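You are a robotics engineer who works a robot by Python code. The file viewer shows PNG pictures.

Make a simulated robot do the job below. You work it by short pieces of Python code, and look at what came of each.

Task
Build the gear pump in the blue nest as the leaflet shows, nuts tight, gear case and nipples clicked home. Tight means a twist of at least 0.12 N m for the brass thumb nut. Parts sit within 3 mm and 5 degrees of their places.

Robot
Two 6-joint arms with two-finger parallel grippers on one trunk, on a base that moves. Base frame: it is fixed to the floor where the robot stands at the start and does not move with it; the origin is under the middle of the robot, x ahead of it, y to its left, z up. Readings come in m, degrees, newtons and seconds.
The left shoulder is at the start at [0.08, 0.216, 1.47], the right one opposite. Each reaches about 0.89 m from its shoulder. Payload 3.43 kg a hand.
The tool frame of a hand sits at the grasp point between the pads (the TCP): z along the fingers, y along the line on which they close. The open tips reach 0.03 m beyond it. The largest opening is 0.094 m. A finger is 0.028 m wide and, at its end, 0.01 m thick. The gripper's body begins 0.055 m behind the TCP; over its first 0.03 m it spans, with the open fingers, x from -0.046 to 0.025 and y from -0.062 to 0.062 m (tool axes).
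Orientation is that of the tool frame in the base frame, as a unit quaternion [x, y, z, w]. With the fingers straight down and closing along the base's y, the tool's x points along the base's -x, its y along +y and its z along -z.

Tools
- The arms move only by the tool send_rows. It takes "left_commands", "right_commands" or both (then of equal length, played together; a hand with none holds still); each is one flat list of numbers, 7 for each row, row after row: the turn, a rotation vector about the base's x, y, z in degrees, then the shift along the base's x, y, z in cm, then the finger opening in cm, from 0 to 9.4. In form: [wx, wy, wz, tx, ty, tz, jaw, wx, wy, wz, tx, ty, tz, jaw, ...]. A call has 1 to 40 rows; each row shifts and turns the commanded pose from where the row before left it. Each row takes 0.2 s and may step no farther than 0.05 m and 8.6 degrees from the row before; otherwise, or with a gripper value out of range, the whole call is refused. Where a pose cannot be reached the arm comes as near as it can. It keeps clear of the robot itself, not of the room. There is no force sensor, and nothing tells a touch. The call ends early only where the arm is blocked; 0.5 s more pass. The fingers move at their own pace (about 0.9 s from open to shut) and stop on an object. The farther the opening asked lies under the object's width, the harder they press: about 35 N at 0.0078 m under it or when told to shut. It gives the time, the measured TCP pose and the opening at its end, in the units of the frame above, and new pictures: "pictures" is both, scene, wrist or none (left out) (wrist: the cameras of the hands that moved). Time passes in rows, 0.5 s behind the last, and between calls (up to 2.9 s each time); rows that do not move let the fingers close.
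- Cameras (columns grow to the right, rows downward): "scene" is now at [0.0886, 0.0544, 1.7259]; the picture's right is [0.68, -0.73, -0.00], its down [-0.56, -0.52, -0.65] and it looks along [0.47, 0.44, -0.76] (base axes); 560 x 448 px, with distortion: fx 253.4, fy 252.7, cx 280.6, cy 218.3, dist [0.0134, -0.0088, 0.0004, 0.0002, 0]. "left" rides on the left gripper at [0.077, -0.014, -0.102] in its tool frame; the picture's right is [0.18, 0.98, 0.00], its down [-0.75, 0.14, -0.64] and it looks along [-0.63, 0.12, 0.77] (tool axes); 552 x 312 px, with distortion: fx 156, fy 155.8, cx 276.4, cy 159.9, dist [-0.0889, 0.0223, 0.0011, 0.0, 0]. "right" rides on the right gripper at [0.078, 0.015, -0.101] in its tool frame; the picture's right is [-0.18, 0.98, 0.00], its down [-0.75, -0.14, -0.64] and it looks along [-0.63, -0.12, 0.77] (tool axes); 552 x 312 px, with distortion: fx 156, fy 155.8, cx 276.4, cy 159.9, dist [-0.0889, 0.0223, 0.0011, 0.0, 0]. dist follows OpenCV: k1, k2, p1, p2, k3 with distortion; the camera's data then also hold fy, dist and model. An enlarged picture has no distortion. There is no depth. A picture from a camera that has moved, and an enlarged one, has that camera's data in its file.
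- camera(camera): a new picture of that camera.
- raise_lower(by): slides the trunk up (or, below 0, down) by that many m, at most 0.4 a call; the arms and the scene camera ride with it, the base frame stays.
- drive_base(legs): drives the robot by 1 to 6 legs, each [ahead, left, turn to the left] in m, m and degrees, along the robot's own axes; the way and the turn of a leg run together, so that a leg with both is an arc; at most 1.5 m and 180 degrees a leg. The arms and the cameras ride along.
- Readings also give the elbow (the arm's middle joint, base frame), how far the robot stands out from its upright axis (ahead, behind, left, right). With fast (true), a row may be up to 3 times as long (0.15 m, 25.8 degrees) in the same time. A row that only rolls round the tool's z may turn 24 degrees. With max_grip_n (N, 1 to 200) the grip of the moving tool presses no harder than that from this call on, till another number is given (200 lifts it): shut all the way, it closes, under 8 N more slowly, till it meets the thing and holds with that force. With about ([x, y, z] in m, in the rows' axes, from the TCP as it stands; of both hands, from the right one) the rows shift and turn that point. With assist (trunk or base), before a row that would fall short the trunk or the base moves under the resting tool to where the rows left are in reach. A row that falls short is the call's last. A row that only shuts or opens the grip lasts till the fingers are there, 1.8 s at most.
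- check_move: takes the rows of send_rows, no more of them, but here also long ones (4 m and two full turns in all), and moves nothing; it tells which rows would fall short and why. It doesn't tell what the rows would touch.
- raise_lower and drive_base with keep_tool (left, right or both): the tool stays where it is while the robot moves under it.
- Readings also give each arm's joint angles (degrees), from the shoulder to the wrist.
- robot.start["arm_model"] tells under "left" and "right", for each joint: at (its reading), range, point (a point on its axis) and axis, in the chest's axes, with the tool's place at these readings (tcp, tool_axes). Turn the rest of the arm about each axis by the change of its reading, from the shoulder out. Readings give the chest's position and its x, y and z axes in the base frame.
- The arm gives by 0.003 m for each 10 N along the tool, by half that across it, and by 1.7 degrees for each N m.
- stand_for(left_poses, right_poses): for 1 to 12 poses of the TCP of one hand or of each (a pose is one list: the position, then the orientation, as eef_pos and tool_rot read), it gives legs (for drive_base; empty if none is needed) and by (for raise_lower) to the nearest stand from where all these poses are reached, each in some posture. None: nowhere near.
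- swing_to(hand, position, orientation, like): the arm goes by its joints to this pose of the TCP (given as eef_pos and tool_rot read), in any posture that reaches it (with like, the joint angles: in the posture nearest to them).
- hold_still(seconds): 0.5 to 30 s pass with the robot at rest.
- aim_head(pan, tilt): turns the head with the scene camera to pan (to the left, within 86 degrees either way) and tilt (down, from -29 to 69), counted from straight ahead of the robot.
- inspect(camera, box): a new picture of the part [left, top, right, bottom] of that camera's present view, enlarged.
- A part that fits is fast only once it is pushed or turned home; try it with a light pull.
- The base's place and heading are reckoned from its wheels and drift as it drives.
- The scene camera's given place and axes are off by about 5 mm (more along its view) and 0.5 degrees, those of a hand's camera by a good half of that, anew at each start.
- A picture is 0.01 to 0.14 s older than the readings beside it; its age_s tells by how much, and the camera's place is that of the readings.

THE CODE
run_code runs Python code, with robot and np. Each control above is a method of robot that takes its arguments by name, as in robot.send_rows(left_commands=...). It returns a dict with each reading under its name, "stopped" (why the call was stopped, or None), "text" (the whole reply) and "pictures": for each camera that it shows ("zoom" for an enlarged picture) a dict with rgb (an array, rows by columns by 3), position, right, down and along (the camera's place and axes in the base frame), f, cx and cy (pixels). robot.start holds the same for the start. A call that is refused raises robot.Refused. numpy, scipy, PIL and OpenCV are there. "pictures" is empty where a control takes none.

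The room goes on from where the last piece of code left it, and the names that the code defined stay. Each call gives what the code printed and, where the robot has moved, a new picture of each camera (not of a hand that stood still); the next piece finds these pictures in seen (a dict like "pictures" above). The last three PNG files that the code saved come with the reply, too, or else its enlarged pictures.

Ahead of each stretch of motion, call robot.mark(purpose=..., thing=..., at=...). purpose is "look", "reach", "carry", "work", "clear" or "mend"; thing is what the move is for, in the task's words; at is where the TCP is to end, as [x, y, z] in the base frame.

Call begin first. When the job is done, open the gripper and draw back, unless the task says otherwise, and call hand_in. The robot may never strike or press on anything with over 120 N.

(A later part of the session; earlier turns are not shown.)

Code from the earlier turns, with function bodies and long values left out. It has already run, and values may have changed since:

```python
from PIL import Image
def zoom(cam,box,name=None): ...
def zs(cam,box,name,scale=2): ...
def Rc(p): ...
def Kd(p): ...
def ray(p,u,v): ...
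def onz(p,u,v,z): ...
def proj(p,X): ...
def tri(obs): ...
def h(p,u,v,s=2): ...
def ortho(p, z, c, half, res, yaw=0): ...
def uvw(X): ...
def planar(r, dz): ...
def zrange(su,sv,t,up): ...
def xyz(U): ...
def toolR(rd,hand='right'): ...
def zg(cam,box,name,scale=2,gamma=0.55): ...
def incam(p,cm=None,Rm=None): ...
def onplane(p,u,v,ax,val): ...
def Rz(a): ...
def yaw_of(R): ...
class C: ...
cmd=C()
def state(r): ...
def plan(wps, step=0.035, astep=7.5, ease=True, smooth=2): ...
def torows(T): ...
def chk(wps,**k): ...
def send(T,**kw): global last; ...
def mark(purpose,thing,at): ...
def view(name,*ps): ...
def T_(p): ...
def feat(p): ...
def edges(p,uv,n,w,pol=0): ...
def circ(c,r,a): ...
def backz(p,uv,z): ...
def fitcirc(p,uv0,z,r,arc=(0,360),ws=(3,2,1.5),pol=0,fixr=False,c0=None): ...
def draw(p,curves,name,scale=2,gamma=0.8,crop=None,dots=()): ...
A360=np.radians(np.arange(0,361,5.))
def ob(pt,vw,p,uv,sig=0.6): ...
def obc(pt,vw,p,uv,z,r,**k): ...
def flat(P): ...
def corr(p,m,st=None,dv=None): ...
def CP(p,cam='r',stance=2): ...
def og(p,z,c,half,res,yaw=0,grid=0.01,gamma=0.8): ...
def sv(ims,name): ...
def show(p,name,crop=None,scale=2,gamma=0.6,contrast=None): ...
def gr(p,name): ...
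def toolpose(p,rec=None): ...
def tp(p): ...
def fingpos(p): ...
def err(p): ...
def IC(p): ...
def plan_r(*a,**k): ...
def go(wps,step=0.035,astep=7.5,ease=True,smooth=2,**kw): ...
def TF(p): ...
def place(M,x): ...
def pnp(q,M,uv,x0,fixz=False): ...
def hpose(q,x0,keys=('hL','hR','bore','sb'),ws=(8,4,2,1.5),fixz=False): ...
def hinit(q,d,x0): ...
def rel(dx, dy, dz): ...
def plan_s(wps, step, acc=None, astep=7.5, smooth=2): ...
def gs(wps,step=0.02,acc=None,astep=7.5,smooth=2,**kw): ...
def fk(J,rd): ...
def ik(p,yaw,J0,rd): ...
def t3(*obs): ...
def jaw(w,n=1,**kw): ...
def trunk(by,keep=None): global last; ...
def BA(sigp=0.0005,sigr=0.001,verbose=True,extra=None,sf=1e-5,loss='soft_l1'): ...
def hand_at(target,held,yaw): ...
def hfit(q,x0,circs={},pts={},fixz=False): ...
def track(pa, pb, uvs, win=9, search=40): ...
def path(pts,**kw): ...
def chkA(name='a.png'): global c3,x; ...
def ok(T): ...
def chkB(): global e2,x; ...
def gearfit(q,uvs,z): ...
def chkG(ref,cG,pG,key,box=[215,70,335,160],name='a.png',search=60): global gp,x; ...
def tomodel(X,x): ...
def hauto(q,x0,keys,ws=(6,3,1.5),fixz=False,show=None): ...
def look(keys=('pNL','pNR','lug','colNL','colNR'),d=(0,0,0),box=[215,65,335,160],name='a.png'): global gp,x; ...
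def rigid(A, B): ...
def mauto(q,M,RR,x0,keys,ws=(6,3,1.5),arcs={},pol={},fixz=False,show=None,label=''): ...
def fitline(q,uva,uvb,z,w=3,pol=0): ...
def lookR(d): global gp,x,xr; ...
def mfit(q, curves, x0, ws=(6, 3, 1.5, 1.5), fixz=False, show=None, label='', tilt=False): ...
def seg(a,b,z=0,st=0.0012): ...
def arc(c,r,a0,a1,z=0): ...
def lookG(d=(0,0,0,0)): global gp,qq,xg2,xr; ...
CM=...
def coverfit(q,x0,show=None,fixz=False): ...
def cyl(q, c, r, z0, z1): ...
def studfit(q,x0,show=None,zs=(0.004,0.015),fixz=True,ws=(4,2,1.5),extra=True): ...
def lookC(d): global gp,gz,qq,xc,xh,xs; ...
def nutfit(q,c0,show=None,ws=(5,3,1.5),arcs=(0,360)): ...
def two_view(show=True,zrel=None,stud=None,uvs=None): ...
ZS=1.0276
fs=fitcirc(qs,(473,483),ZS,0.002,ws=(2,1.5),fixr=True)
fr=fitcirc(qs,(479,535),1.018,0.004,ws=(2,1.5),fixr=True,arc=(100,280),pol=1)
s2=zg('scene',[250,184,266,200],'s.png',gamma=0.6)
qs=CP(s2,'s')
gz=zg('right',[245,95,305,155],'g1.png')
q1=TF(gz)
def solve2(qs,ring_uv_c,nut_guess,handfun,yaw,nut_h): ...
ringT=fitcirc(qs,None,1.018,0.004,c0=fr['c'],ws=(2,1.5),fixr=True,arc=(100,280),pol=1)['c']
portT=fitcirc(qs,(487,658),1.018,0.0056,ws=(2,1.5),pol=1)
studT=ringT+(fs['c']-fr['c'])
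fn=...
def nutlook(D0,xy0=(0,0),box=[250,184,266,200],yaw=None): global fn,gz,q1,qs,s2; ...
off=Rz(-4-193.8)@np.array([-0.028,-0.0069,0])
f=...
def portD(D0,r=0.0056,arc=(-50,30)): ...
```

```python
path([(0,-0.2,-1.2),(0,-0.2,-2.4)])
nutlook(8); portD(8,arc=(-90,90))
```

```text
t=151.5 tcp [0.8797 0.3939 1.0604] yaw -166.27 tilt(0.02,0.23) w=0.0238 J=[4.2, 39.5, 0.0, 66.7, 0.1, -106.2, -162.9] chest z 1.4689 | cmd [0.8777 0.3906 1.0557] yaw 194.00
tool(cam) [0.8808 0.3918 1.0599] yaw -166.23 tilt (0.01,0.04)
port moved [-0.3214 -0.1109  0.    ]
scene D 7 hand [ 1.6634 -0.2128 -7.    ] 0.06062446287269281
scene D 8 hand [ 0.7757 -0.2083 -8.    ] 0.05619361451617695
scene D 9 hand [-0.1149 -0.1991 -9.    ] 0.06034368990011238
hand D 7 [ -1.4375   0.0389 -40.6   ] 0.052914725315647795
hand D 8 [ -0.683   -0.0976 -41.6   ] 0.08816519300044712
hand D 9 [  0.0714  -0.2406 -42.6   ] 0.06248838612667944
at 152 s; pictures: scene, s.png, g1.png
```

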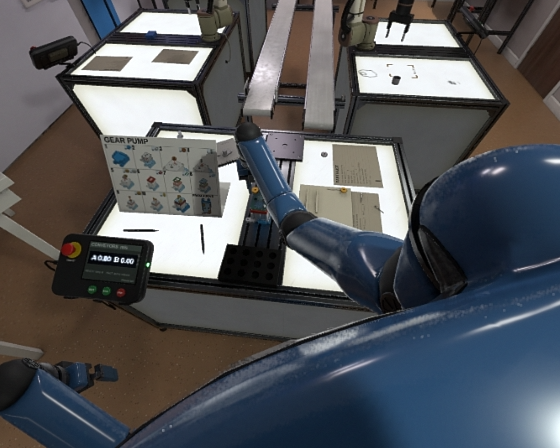

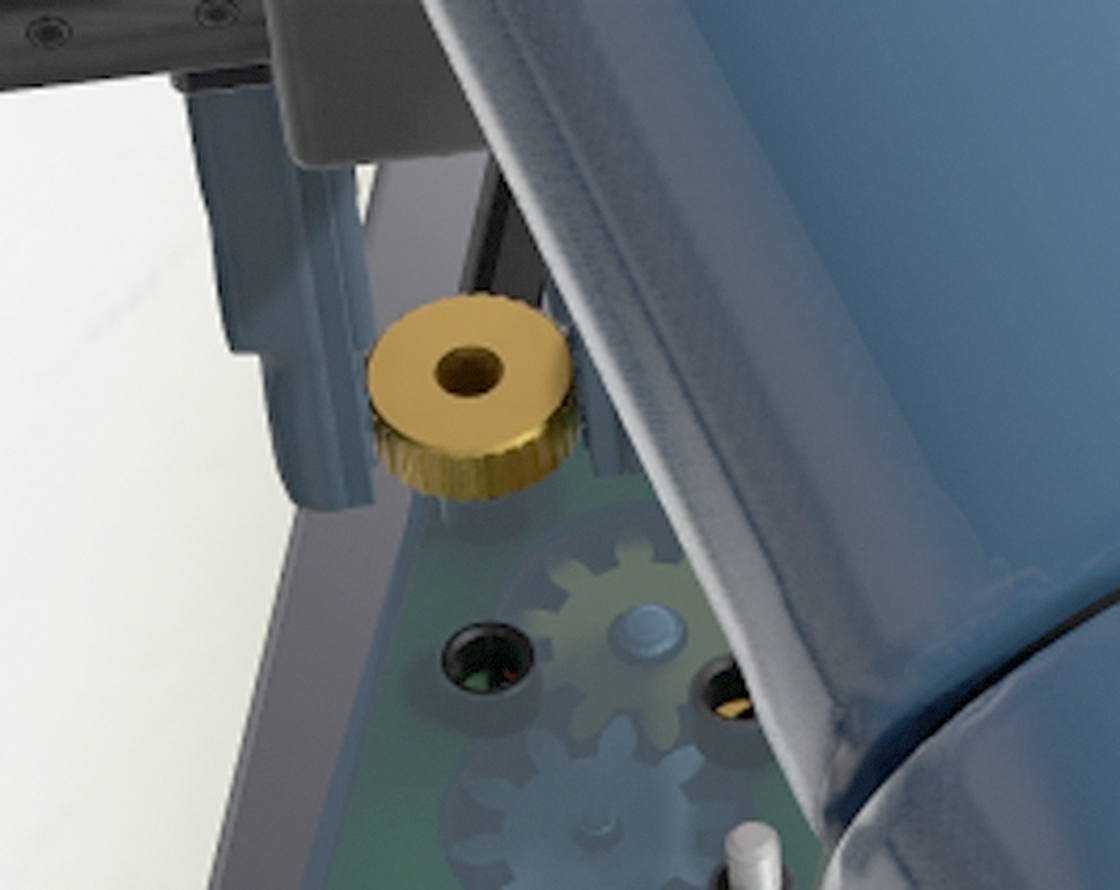

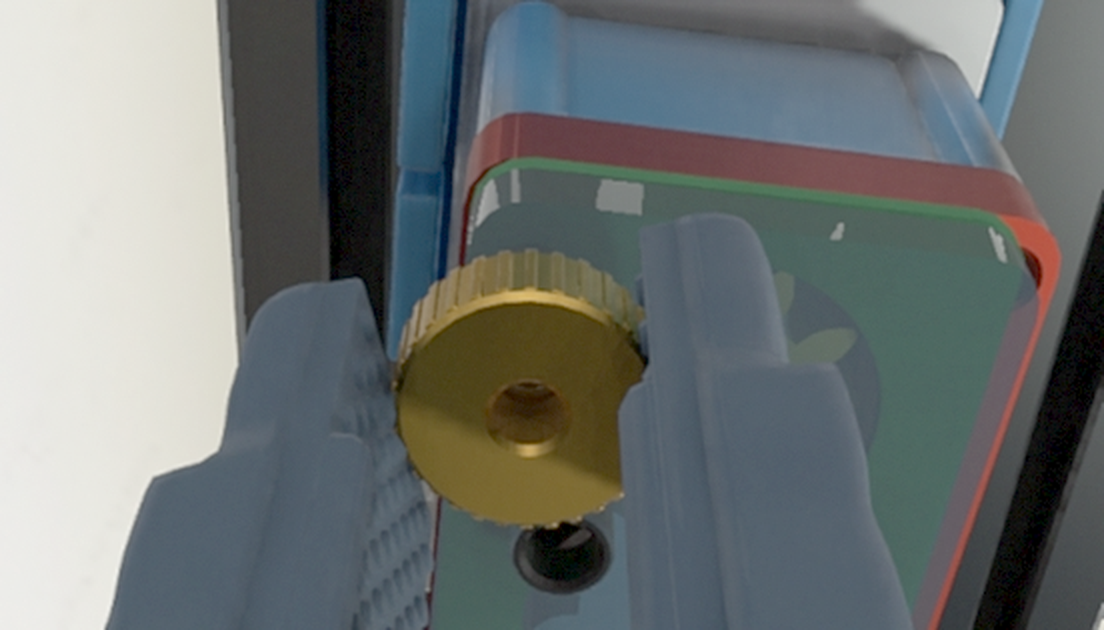

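```python
def stroke(total,dz=(0,0),jawv=None,step=23.5):
    # a roll about the tool's axis: a short first and last row carry the feed, the rows between only roll
    sg=np.sign(total); A=abs(total); j=cmd.jaw if jawv is None else jawv
    n=int(np.ceil((A-16)/step)); mid=(A-16)/n
    T=[np.r_[cmd.p,cmd.yaw,cmd.jaw]]
    def add(da,d): T.append(np.r_[T[-1][:2],T[-1][2]+d/1000,T[-1][3]+sg*da,j])
    add(8,dz[0])
    for i in range(n): add(mid,0)
    add(8,dz[1])
    return np.array(T)
def ribs(q,c=(0,0,-0.024)):
    # brightness along the knurl's upper rim on the camera's side, for the nut's turn in the hand
    a=np.radians(np.arange(125,215,0.25)); X=circ(np.array(c)+[0,0,-0.004],0.0126,a); uv=proj(q,X)
    from scipy.ndimage import map_coordinates
    g=q['rgb'].astype(float).sum(2); return np.degrees(a),map_coordinates(g,[uv[:,1],uv[:,0]],order=1)
ref=zg('right',[258,112,288,146],'g1.png'); 
mark('work','brass thumb nut',[cmd.p[0],cmd.p[1],cmd.p[2]-0.004])
T=stroke(-328,(-0.4,-0.5)); print(len(T),ok(T))
send(T)
gz=zg('right',[245,95,305,165],'g0.png'); q1=TF(gz); print(tp(gz))
g2=zg('right',[258,112,288,146],'g2.png')
```

```text
17 True
t=155.1 tcp [0.879  0.3923 1.059 ] yaw -134.08 tilt(0.41,0.31) w=0.0240 J=[4.2, 39.3, 0.0, 66.9, 0.1, -105.8, 164.9] chest z 1.4689 | cmd [0.8777 0.3906 1.0548] yaw -134.00
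tool(cam) [0.8781 0.3923 1.0583] yaw -134.09 tilt (0.27,0.27)
at 155 s; pictures: scene, right, g1.png, g0.png, g2.png
```

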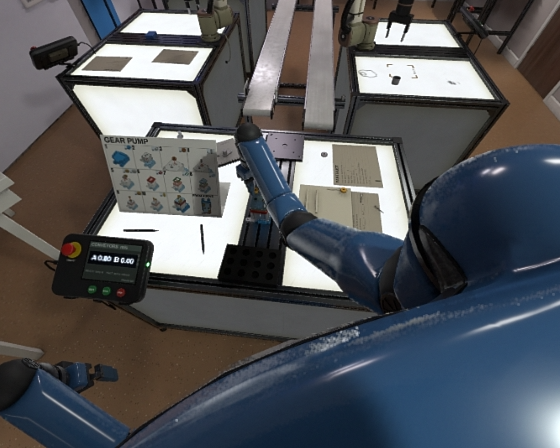

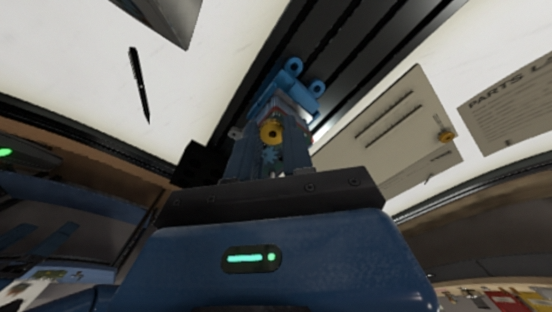

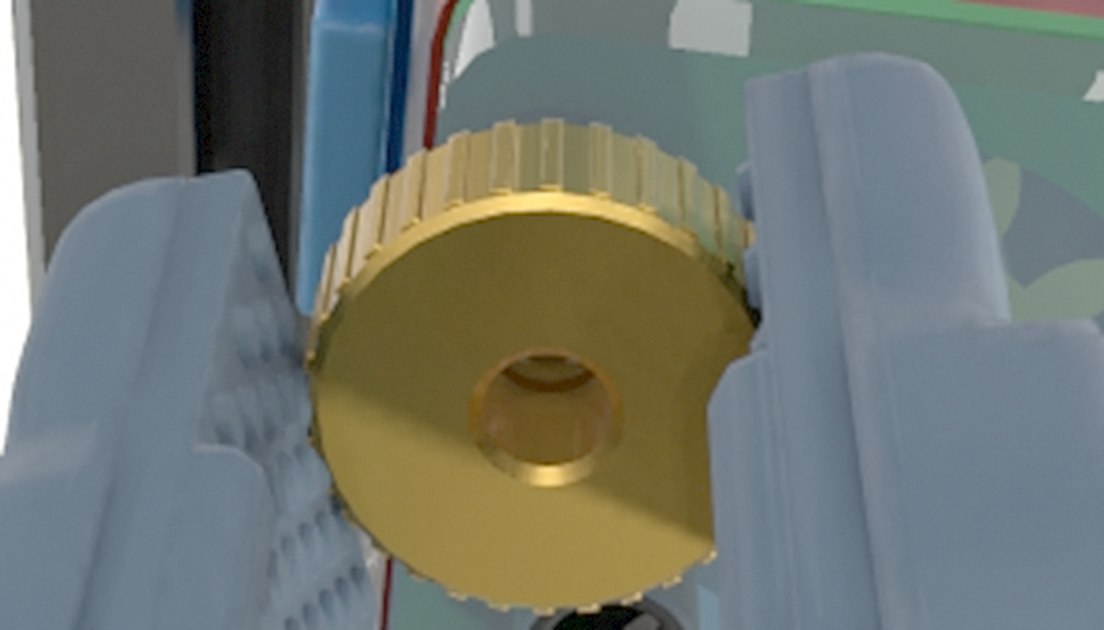

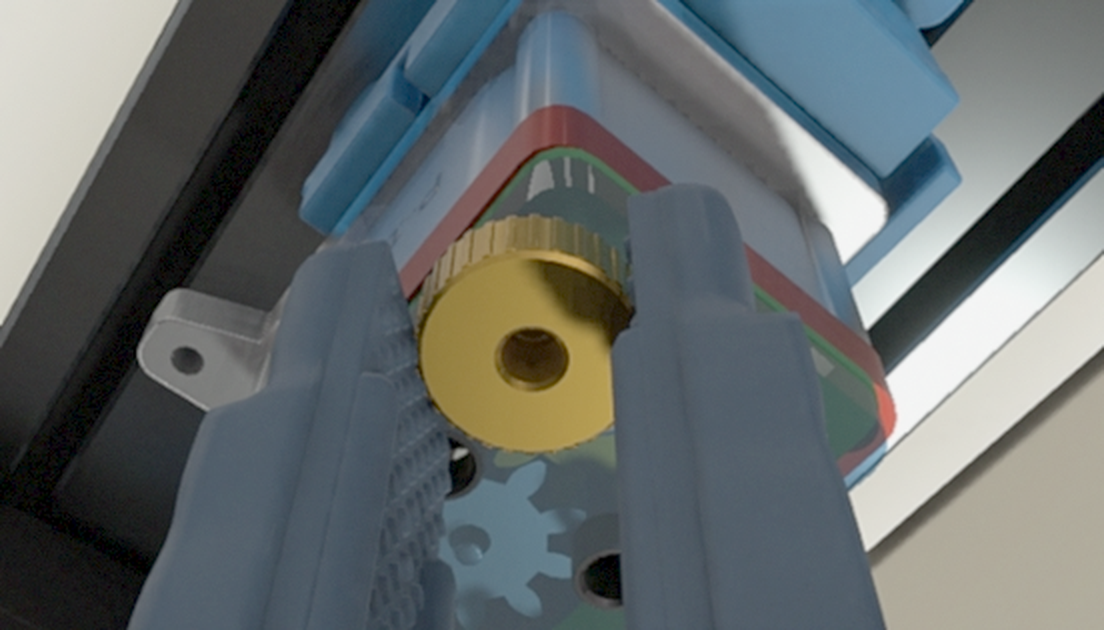

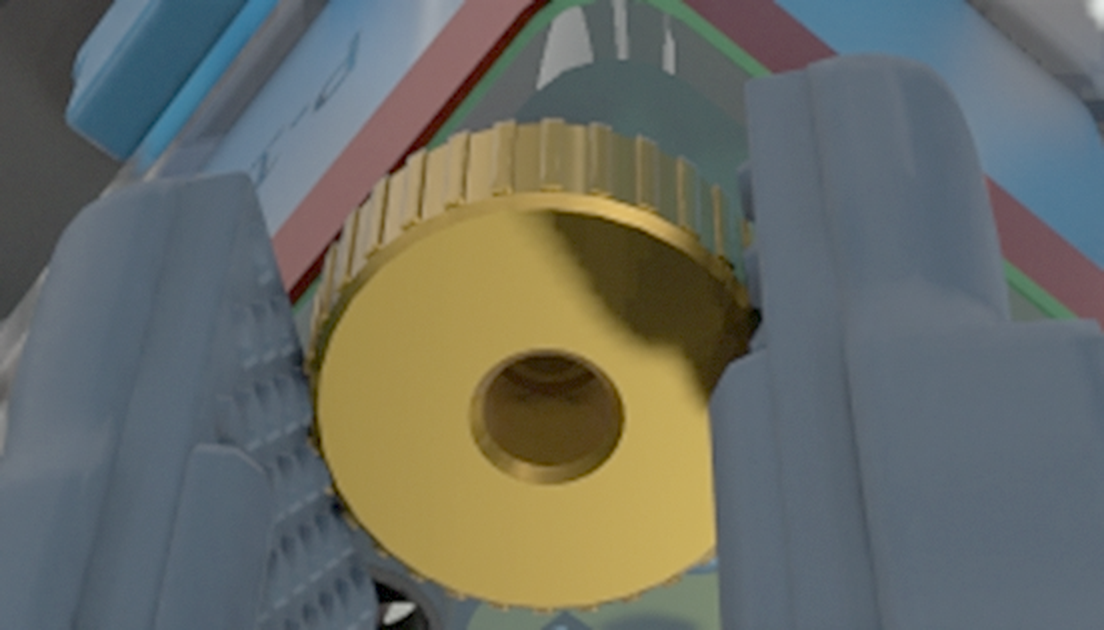

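```python
s2=zg('scene',[250,184,266,200],'s.png',gamma=0.6); qs=CP(s2,'s')
cy=-4-cmd.yaw
cv=[]
for k,arc_ in(('pL',(-10,150)),('pR',(-150,-20))):
    off=Rz(cy)@(CM[k]-CM['hF'])
    for D in(7,8):
        zr=-0.024-0.0096-D/1000; c0=np.r_[0.0,0.0,zr]+off
        f=fitcirc(q1,None,zr,0.0056,c0=c0,ws=(4,3,1.5),fixr=True,arc=arc_,pol=1); print(k,'hand D',D,(f['c']-off)*1000,f['res'])
    cv.append(circ(f['c'],0.0056,A360))
draw(q1,cv,'a.png',gamma=.5)
```

```text
pL hand D 7 [ -0.6215   0.0599 -40.6   ] 0.08969606834948939
pL hand D 8 [ -0.2416  -1.1452 -41.6   ] 0.366207665786509
pR hand D 7 [  0.5202   0.6404 -40.6   ] 0.17762097340808924
pR hand D 8 [ -0.3987   1.244  -41.6   ] 0.22995063541601649
at 155 s; pictures: s.png, a.png
```

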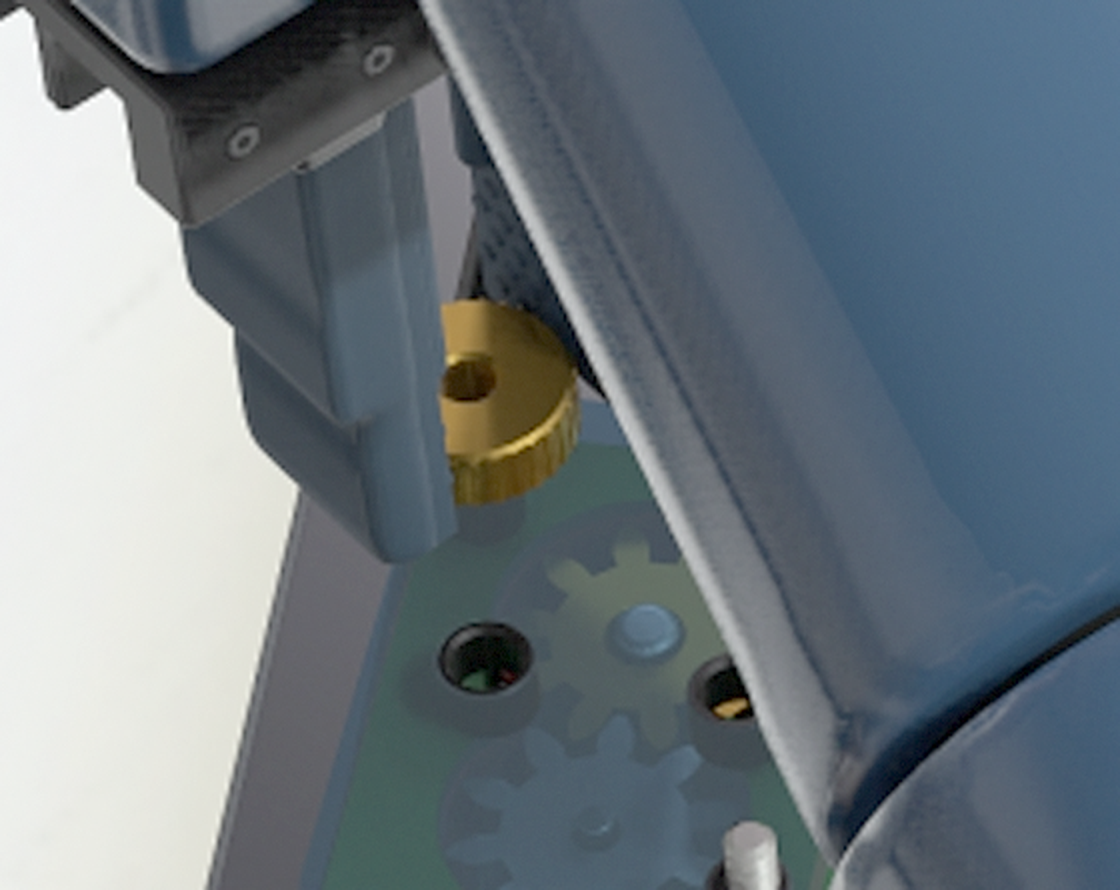

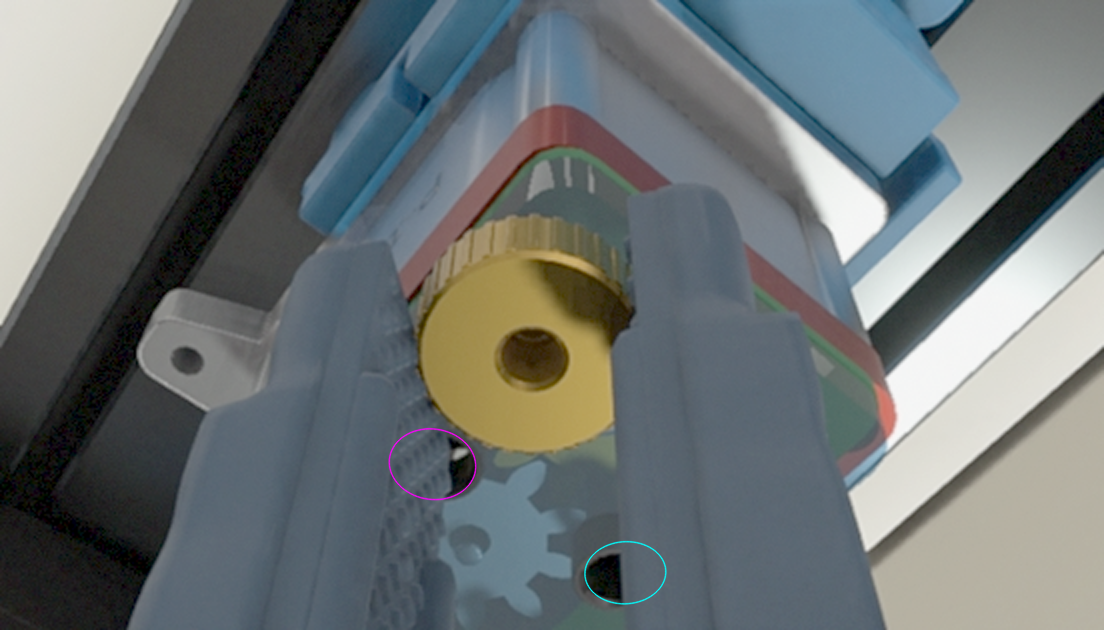

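```python
def regrip(back=328,open_cm=3.6,dxy=(0,0,0)):
    T0=np.array([np.r_[cmd.p,cmd.yaw,cmd.jaw],np.r_[cmd.p,cmd.yaw,open_cm]])
    S=stroke(back,jawv=open_cm)[1:]
    S[-1,:3]+=np.array(dxy)/1000
    C=S[-1].copy(); C[4]=0
    return np.vstack([T0,S,C])
T=regrip(); print(len(T),ok(T))
send(T)
nutlook(7.7)
a,c2=nutfit(q1,[0,0.0,-0.0235]); portD(7.7,arc=(-90,90))
```

```text
19 True
t=160.0 tcp [0.878  0.3934 1.0564] yaw -166.27 tilt(0.00,0.00) w=0.0239 J=[4.1, 39.3, 0.0, 66.6, -0.1, -105.8, -163.0] chest z 1.4689 | cmd [0.8777 0.3906 1.0548] yaw 194.00
tool(cam) [0.8782 0.3926 1.0578] yaw -166.14 tilt (-0.01,-0.09)
port moved [-0.3587 -0.0732  0.    ]
scene D 6.7 hand [ 1.1671 -0.153  -6.7   ] 0.07306511309536737
scene D 7.7 hand [ 0.2811 -0.1462 -7.7   ] 0.07111200536391943
scene D 8.7 hand [-0.607  -0.1404 -8.7   ] 0.07073706466458296
nut hole [  0.2524  -0.2032 -23.5   ] r 4.23 rim [  0.3597  -0.3012 -23.5   ] r 12.04 res 0.20 by scale [ -1.1726   0.0572 -20.9072]
hand D 6.7 [  0.1771  -0.4606 -40.3   ] 0.07260352454689757
hand D 7.7 [  0.952   -0.6058 -41.3   ] 0.11548885554392366
hand D 8.7 [  0.4116   0.649  -42.3   ] 0.5268840325241453
at 160 s; pictures: scene, right, s.png, g1.png
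```

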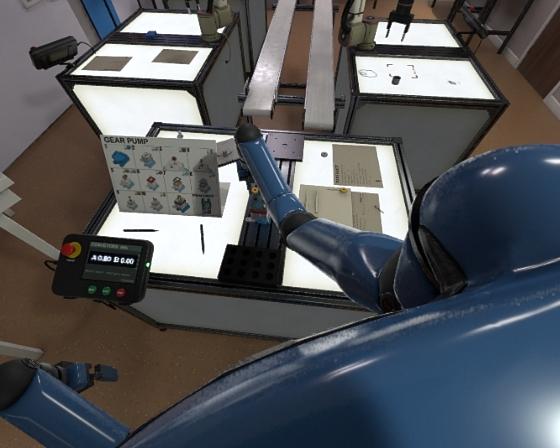

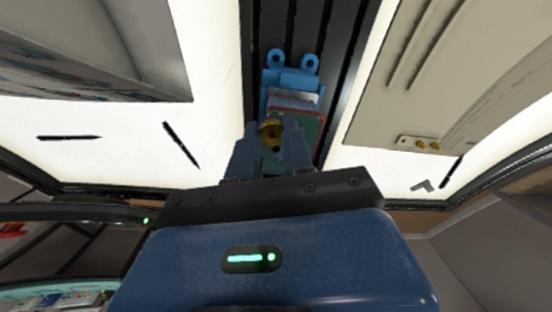

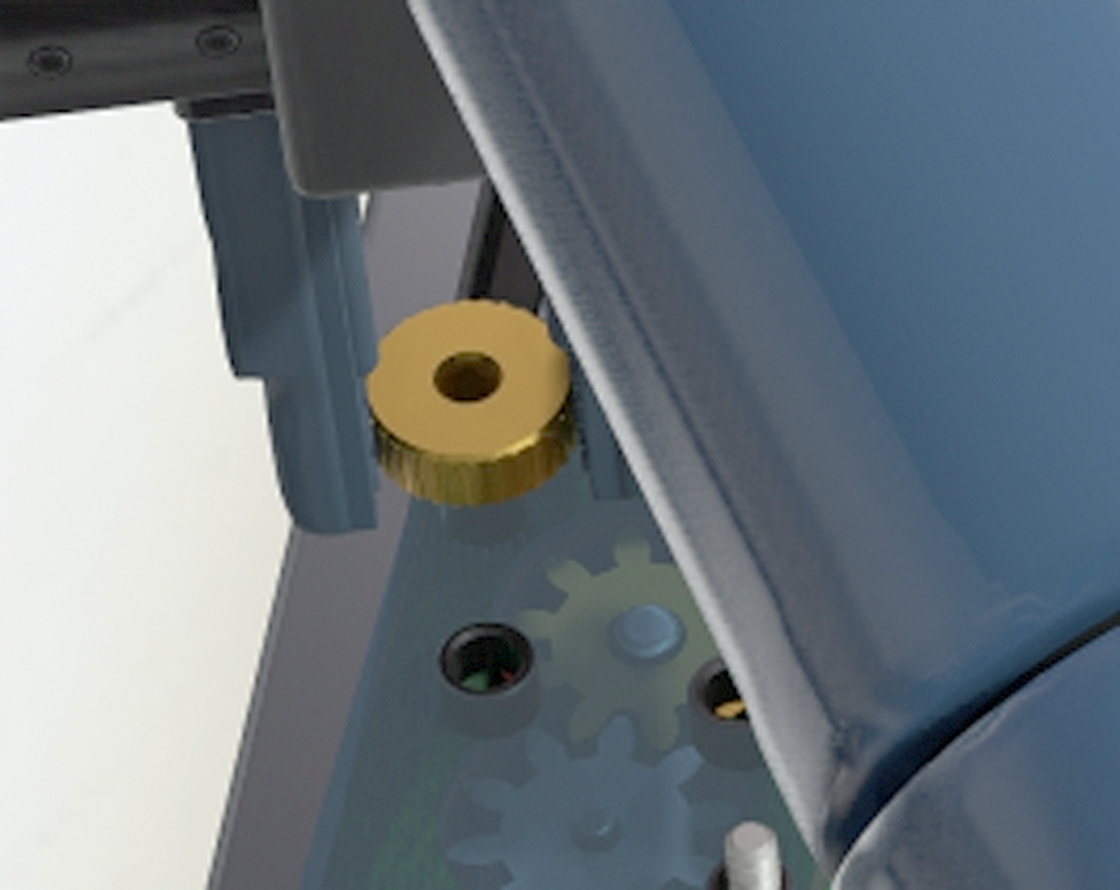

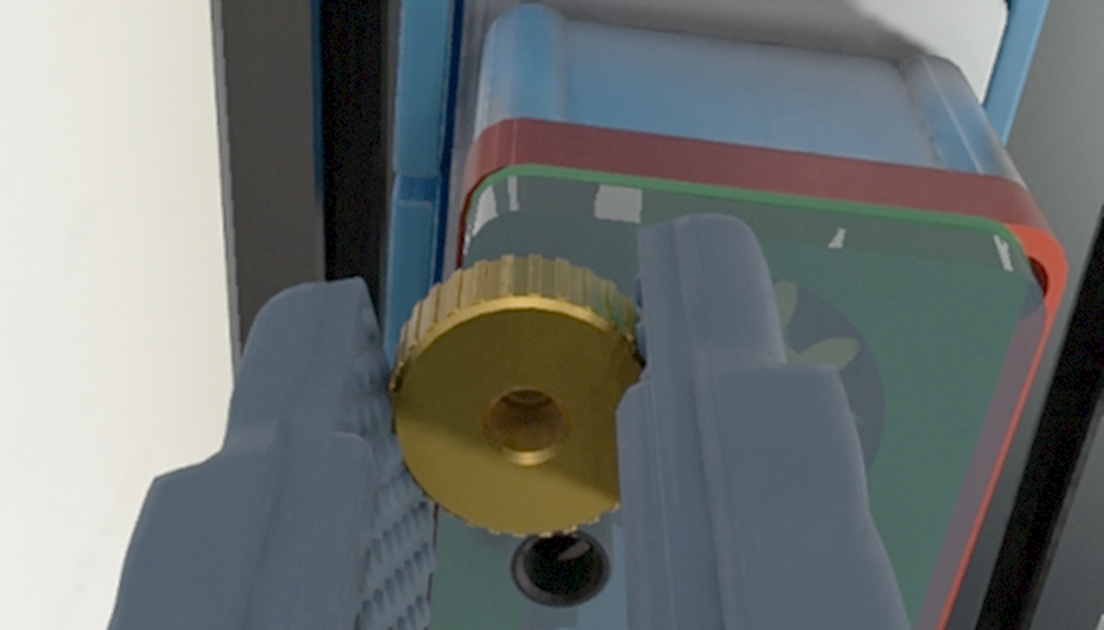

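```python
def cycle(feed=(-0.4,-0.5),total=328):
    p0=(cmd.p.copy(),cmd.yaw,cmd.jaw)
    A=stroke(-total,feed)
    cmd.p=A[-1,:3].copy(); cmd.yaw=A[-1,3]
    B=regrip(total); cmd.p,cmd.yaw,cmd.jaw=p0
    return np.vstack([A,B[1:]])
def sceneD(D0,box=[250,184,266,200],hand=True):
    global qs,q1,gz,s2
    s2=zg('scene',box,'s.png',gamma=0.6); qs=CP(s2,'s')
    if hand: gz=zg('right',[245,95,305,155],'g1.png'); q1=TF(gz)
    port=fitcirc(qs,None,1.018,0.0056,c0=portT['c'],ws=(5,3,1.5),pol=1)['c']; sT=studT+port-portT['c']
    fn=fitcirc(qs,None,ZS+D0/1000,0.004,c0=sT,ws=(6,3,1.5),pol=1)
    d=sT[:2]-qs['position'][:2]; L=np.linalg.norm(d); d/=L; e=(fn['c']-sT)[:2]
    D=D0+1000*(e@d)*(qs['position'][2]-ZS)/L
    print('port moved',(port-portT['c'])[:2]*1000,'nut top over stud top %.2f'%D,'side %.2f'%(1000*(e[0]*d[1]-e[1]*d[0])),'res %.2f'%fn['res']); return D
D=sceneD(8.0,hand=False)
for i in range(2):
    send(cycle()); D=sceneD(D-0.9)
```

```text
port moved [-0.3506 -0.0819] nut top over stud top 8.01 side 0.14 res 0.06
t=168.9 tcp [0.8777 0.394  1.0563] yaw -165.91 tilt(-0.03,-0.34) w=0.0238 J=[4.1, 39.5, 0.0, 66.2, -0.1, -105.8, -163.3] chest z 1.4689 | cmd [0.8777 0.3906 1.0539] yaw 194.00
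port moved [-0.3872  0.3621] nut top over stud top 7.10 side -0.17 res 0.08
t=177.3 tcp [0.8799 0.3935 1.0549] yaw -166.16 tilt(0.00,0.00) w=0.0239 J=[4.2, 39.4, 0.0, 66.1, -0.1, -105.5, -163.2] chest z 1.4689 | cmd [0.8777 0.3906 1.053 ] yaw 194.00
port moved [-0.0382 -0.2425] nut top over stud top 6.12 side 0.14 res 0.08
at 177 s; pictures: scene, s.png, g1.png
```

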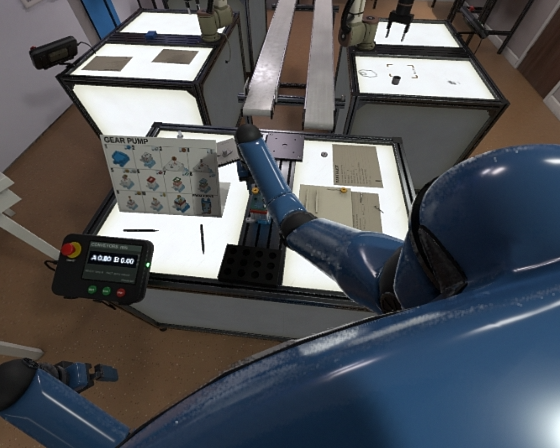

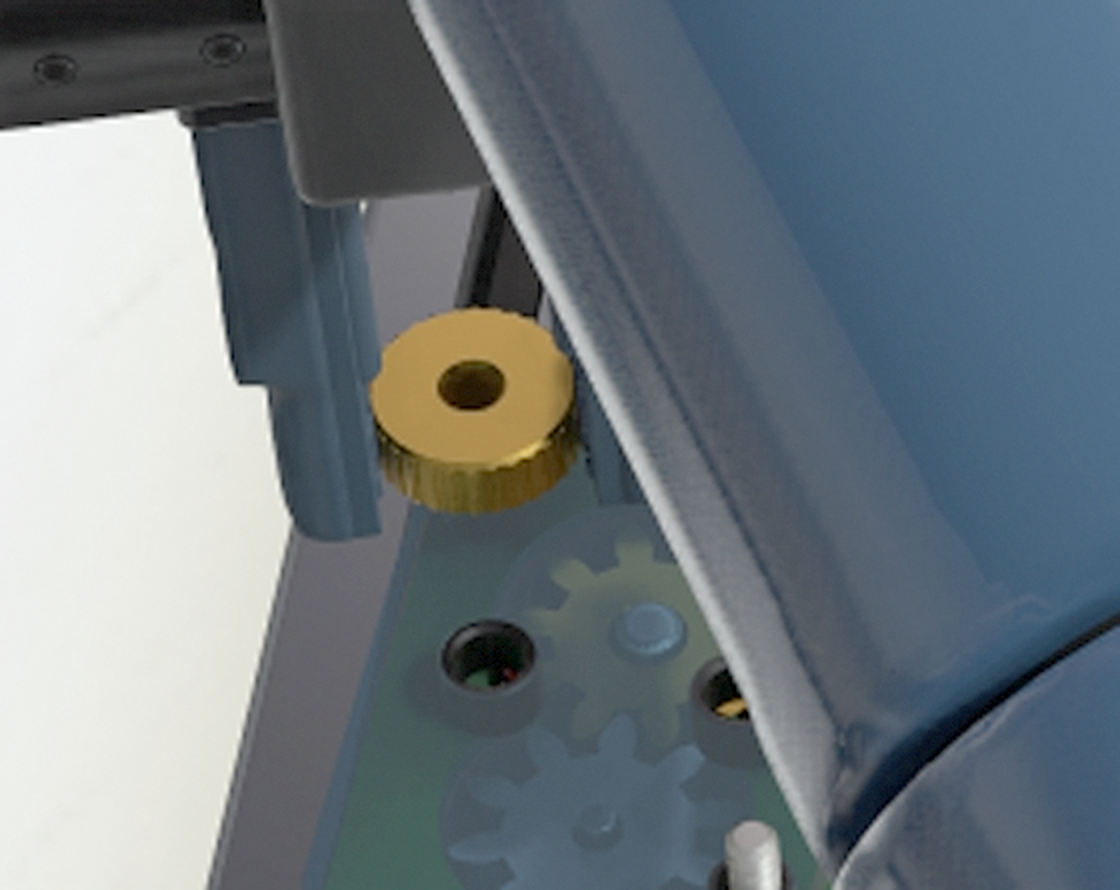

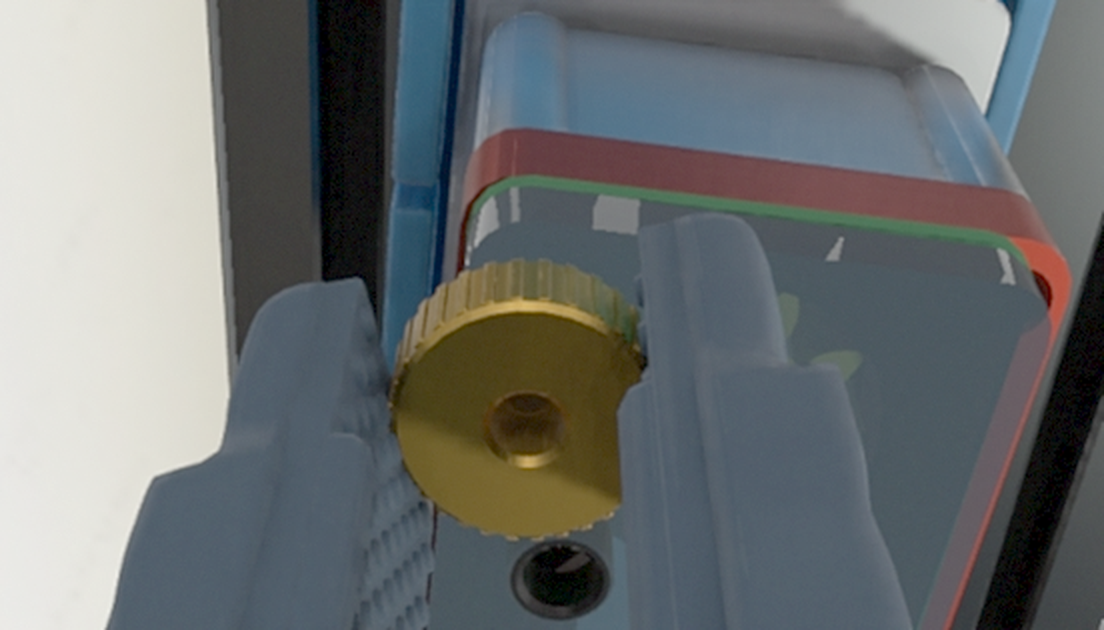

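```python
def pair(a,b,name='cmp.png'):
    A=(255*(a['rgb']/255.)**0.55).astype(np.uint8); B=(255*(b['rgb']/255.)**0.55).astype(np.uint8)
    H=A.shape[0]; im=Image.fromarray(np.vstack([A[:H*2//3],B[:H*2//3]])); im.resize((im.width*2,im.height*2),Image.LANCZOS).save(name)
NB=[260,114,286,140]
ref=zoom('right',NB)
send(stroke(-328,(-0.4,-0.5)))
now=zoom('right',NB); pair(ref,now)
D=sceneD(D-0.9,hand=False)
```

```text
t=181.1 tcp [0.8789 0.393  1.054 ] yaw -134.33 tilt(0.27,-0.18) w=0.0239 J=[4.1, 39.1, 0.0, 66.5, -0.2, -105.4, 165.1] chest z 1.4689 | cmd [0.8777 0.3906 1.0521] yaw -134.00
port moved [-0.1331 -0.2357] nut top over stud top 5.20 side 0.16 res 0.21
at 181 s; pictures: scene, right, cmp.png, s.png
```

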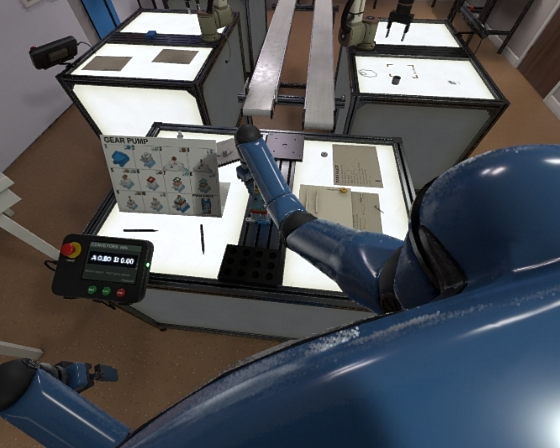

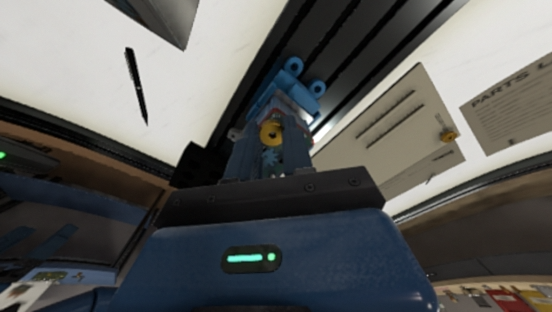

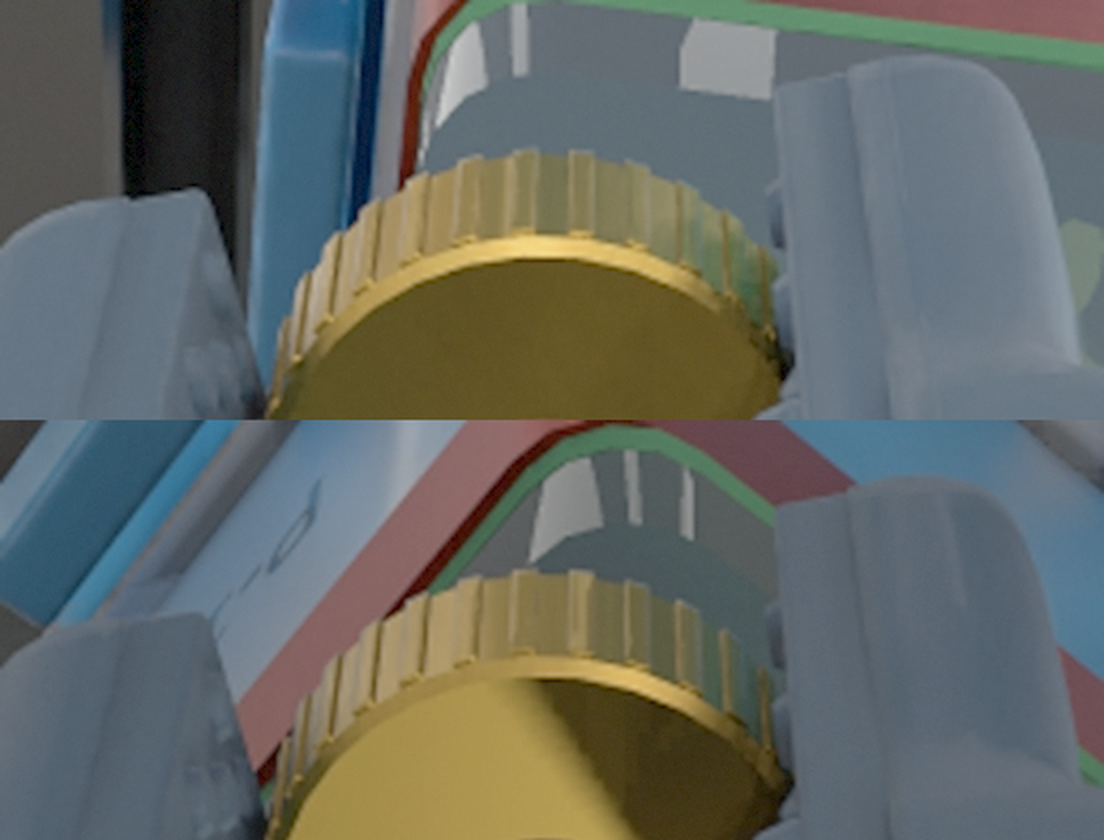

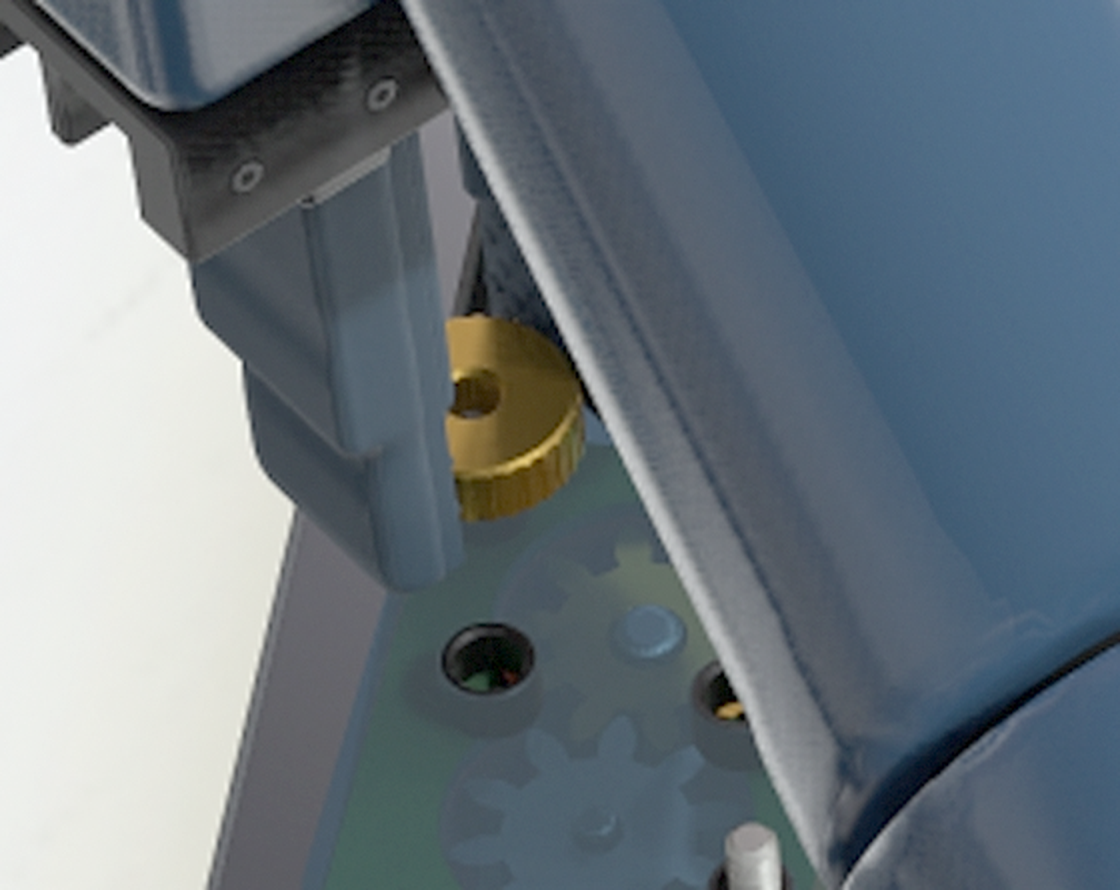

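```python
send(regrip())
D=sceneD(D,hand=False)
ref=zoom('right',NB)
send(stroke(-110,(-0.2,-0.1),step=16))
now=zoom('right',NB); pair(ref,now)
```

```text
t=187.2 tcp [0.8789 0.3937 1.0547] yaw -165.91 tilt(-0.03,-0.34) w=0.0238 J=[4.1, 39.5, 0.0, 65.8, -0.2, -105.4, -163.3] chest z 1.4689 | cmd [0.8777 0.3906 1.0521] yaw 194.00
port moved [0.317  0.1988] nut top over stud top 4.58 side 0.22 res 0.20
t=189.2 tcp [0.8789 0.3936 1.0544] yaw 83.94 tilt(0.00,0.00) w=0.0238 J=[4.2, 39.4, 0.0, 65.9, 0.0, -105.3, -53.1] chest z 1.4689 | cmd [0.8777 0.3906 1.0518] yaw 84.00
at 189 s; pictures: scene, right, s.png, cmp.png
```

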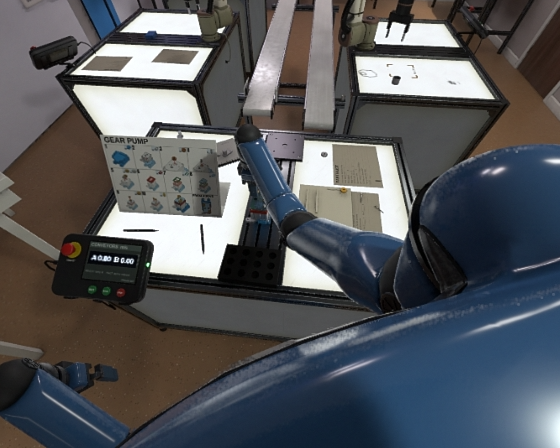

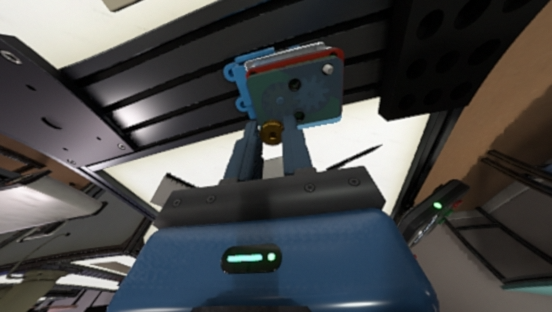

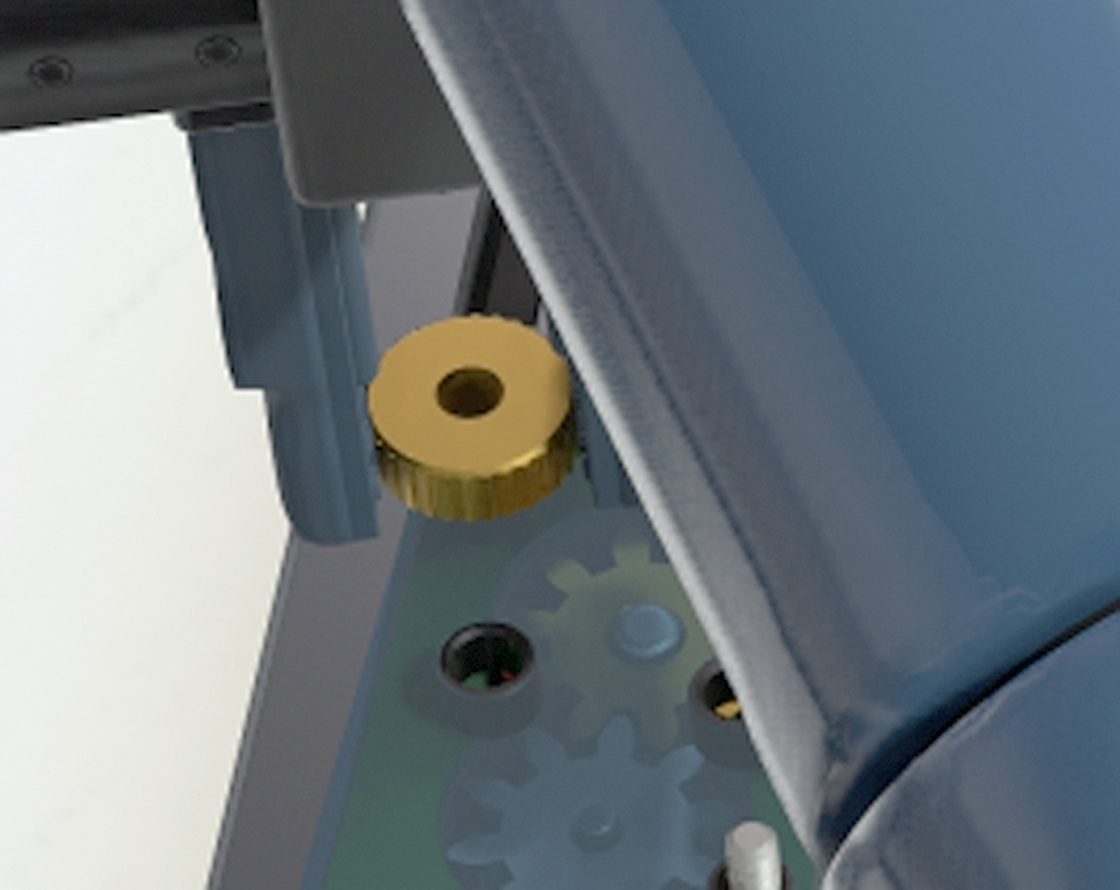

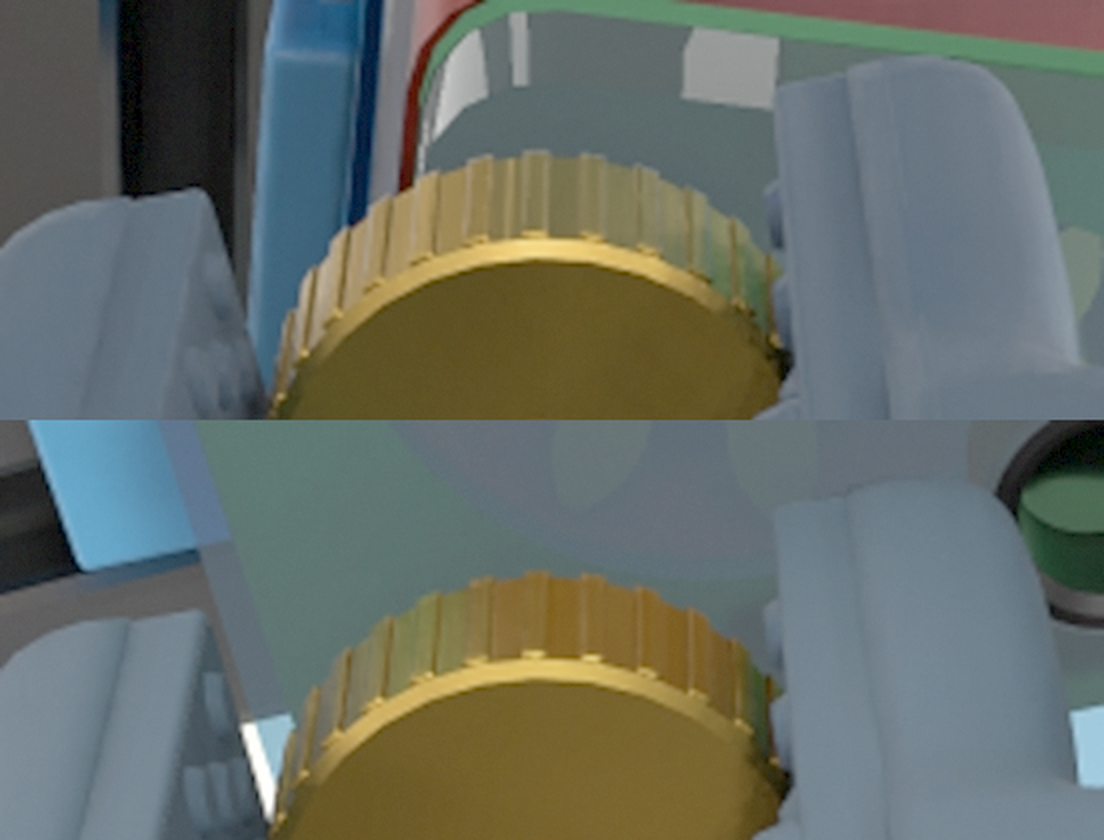

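```python
send(stroke(-110,(-0.2,-0.1),step=16))
now=zoom('right',NB); pair(ref,now)
```

```text
t=191.1 tcp [0.8787 0.3936 1.0543] yaw -26.19 tilt(-0.05,0.15) w=0.0242 J=[4.2, 39.4, 0.0, 65.9, 0.2, -105.3, 56.9] chest z 1.4689 | cmd [0.8777 0.3906 1.0515] yaw -26.00
at 191 s; pictures: scene, right, cmp.png
```

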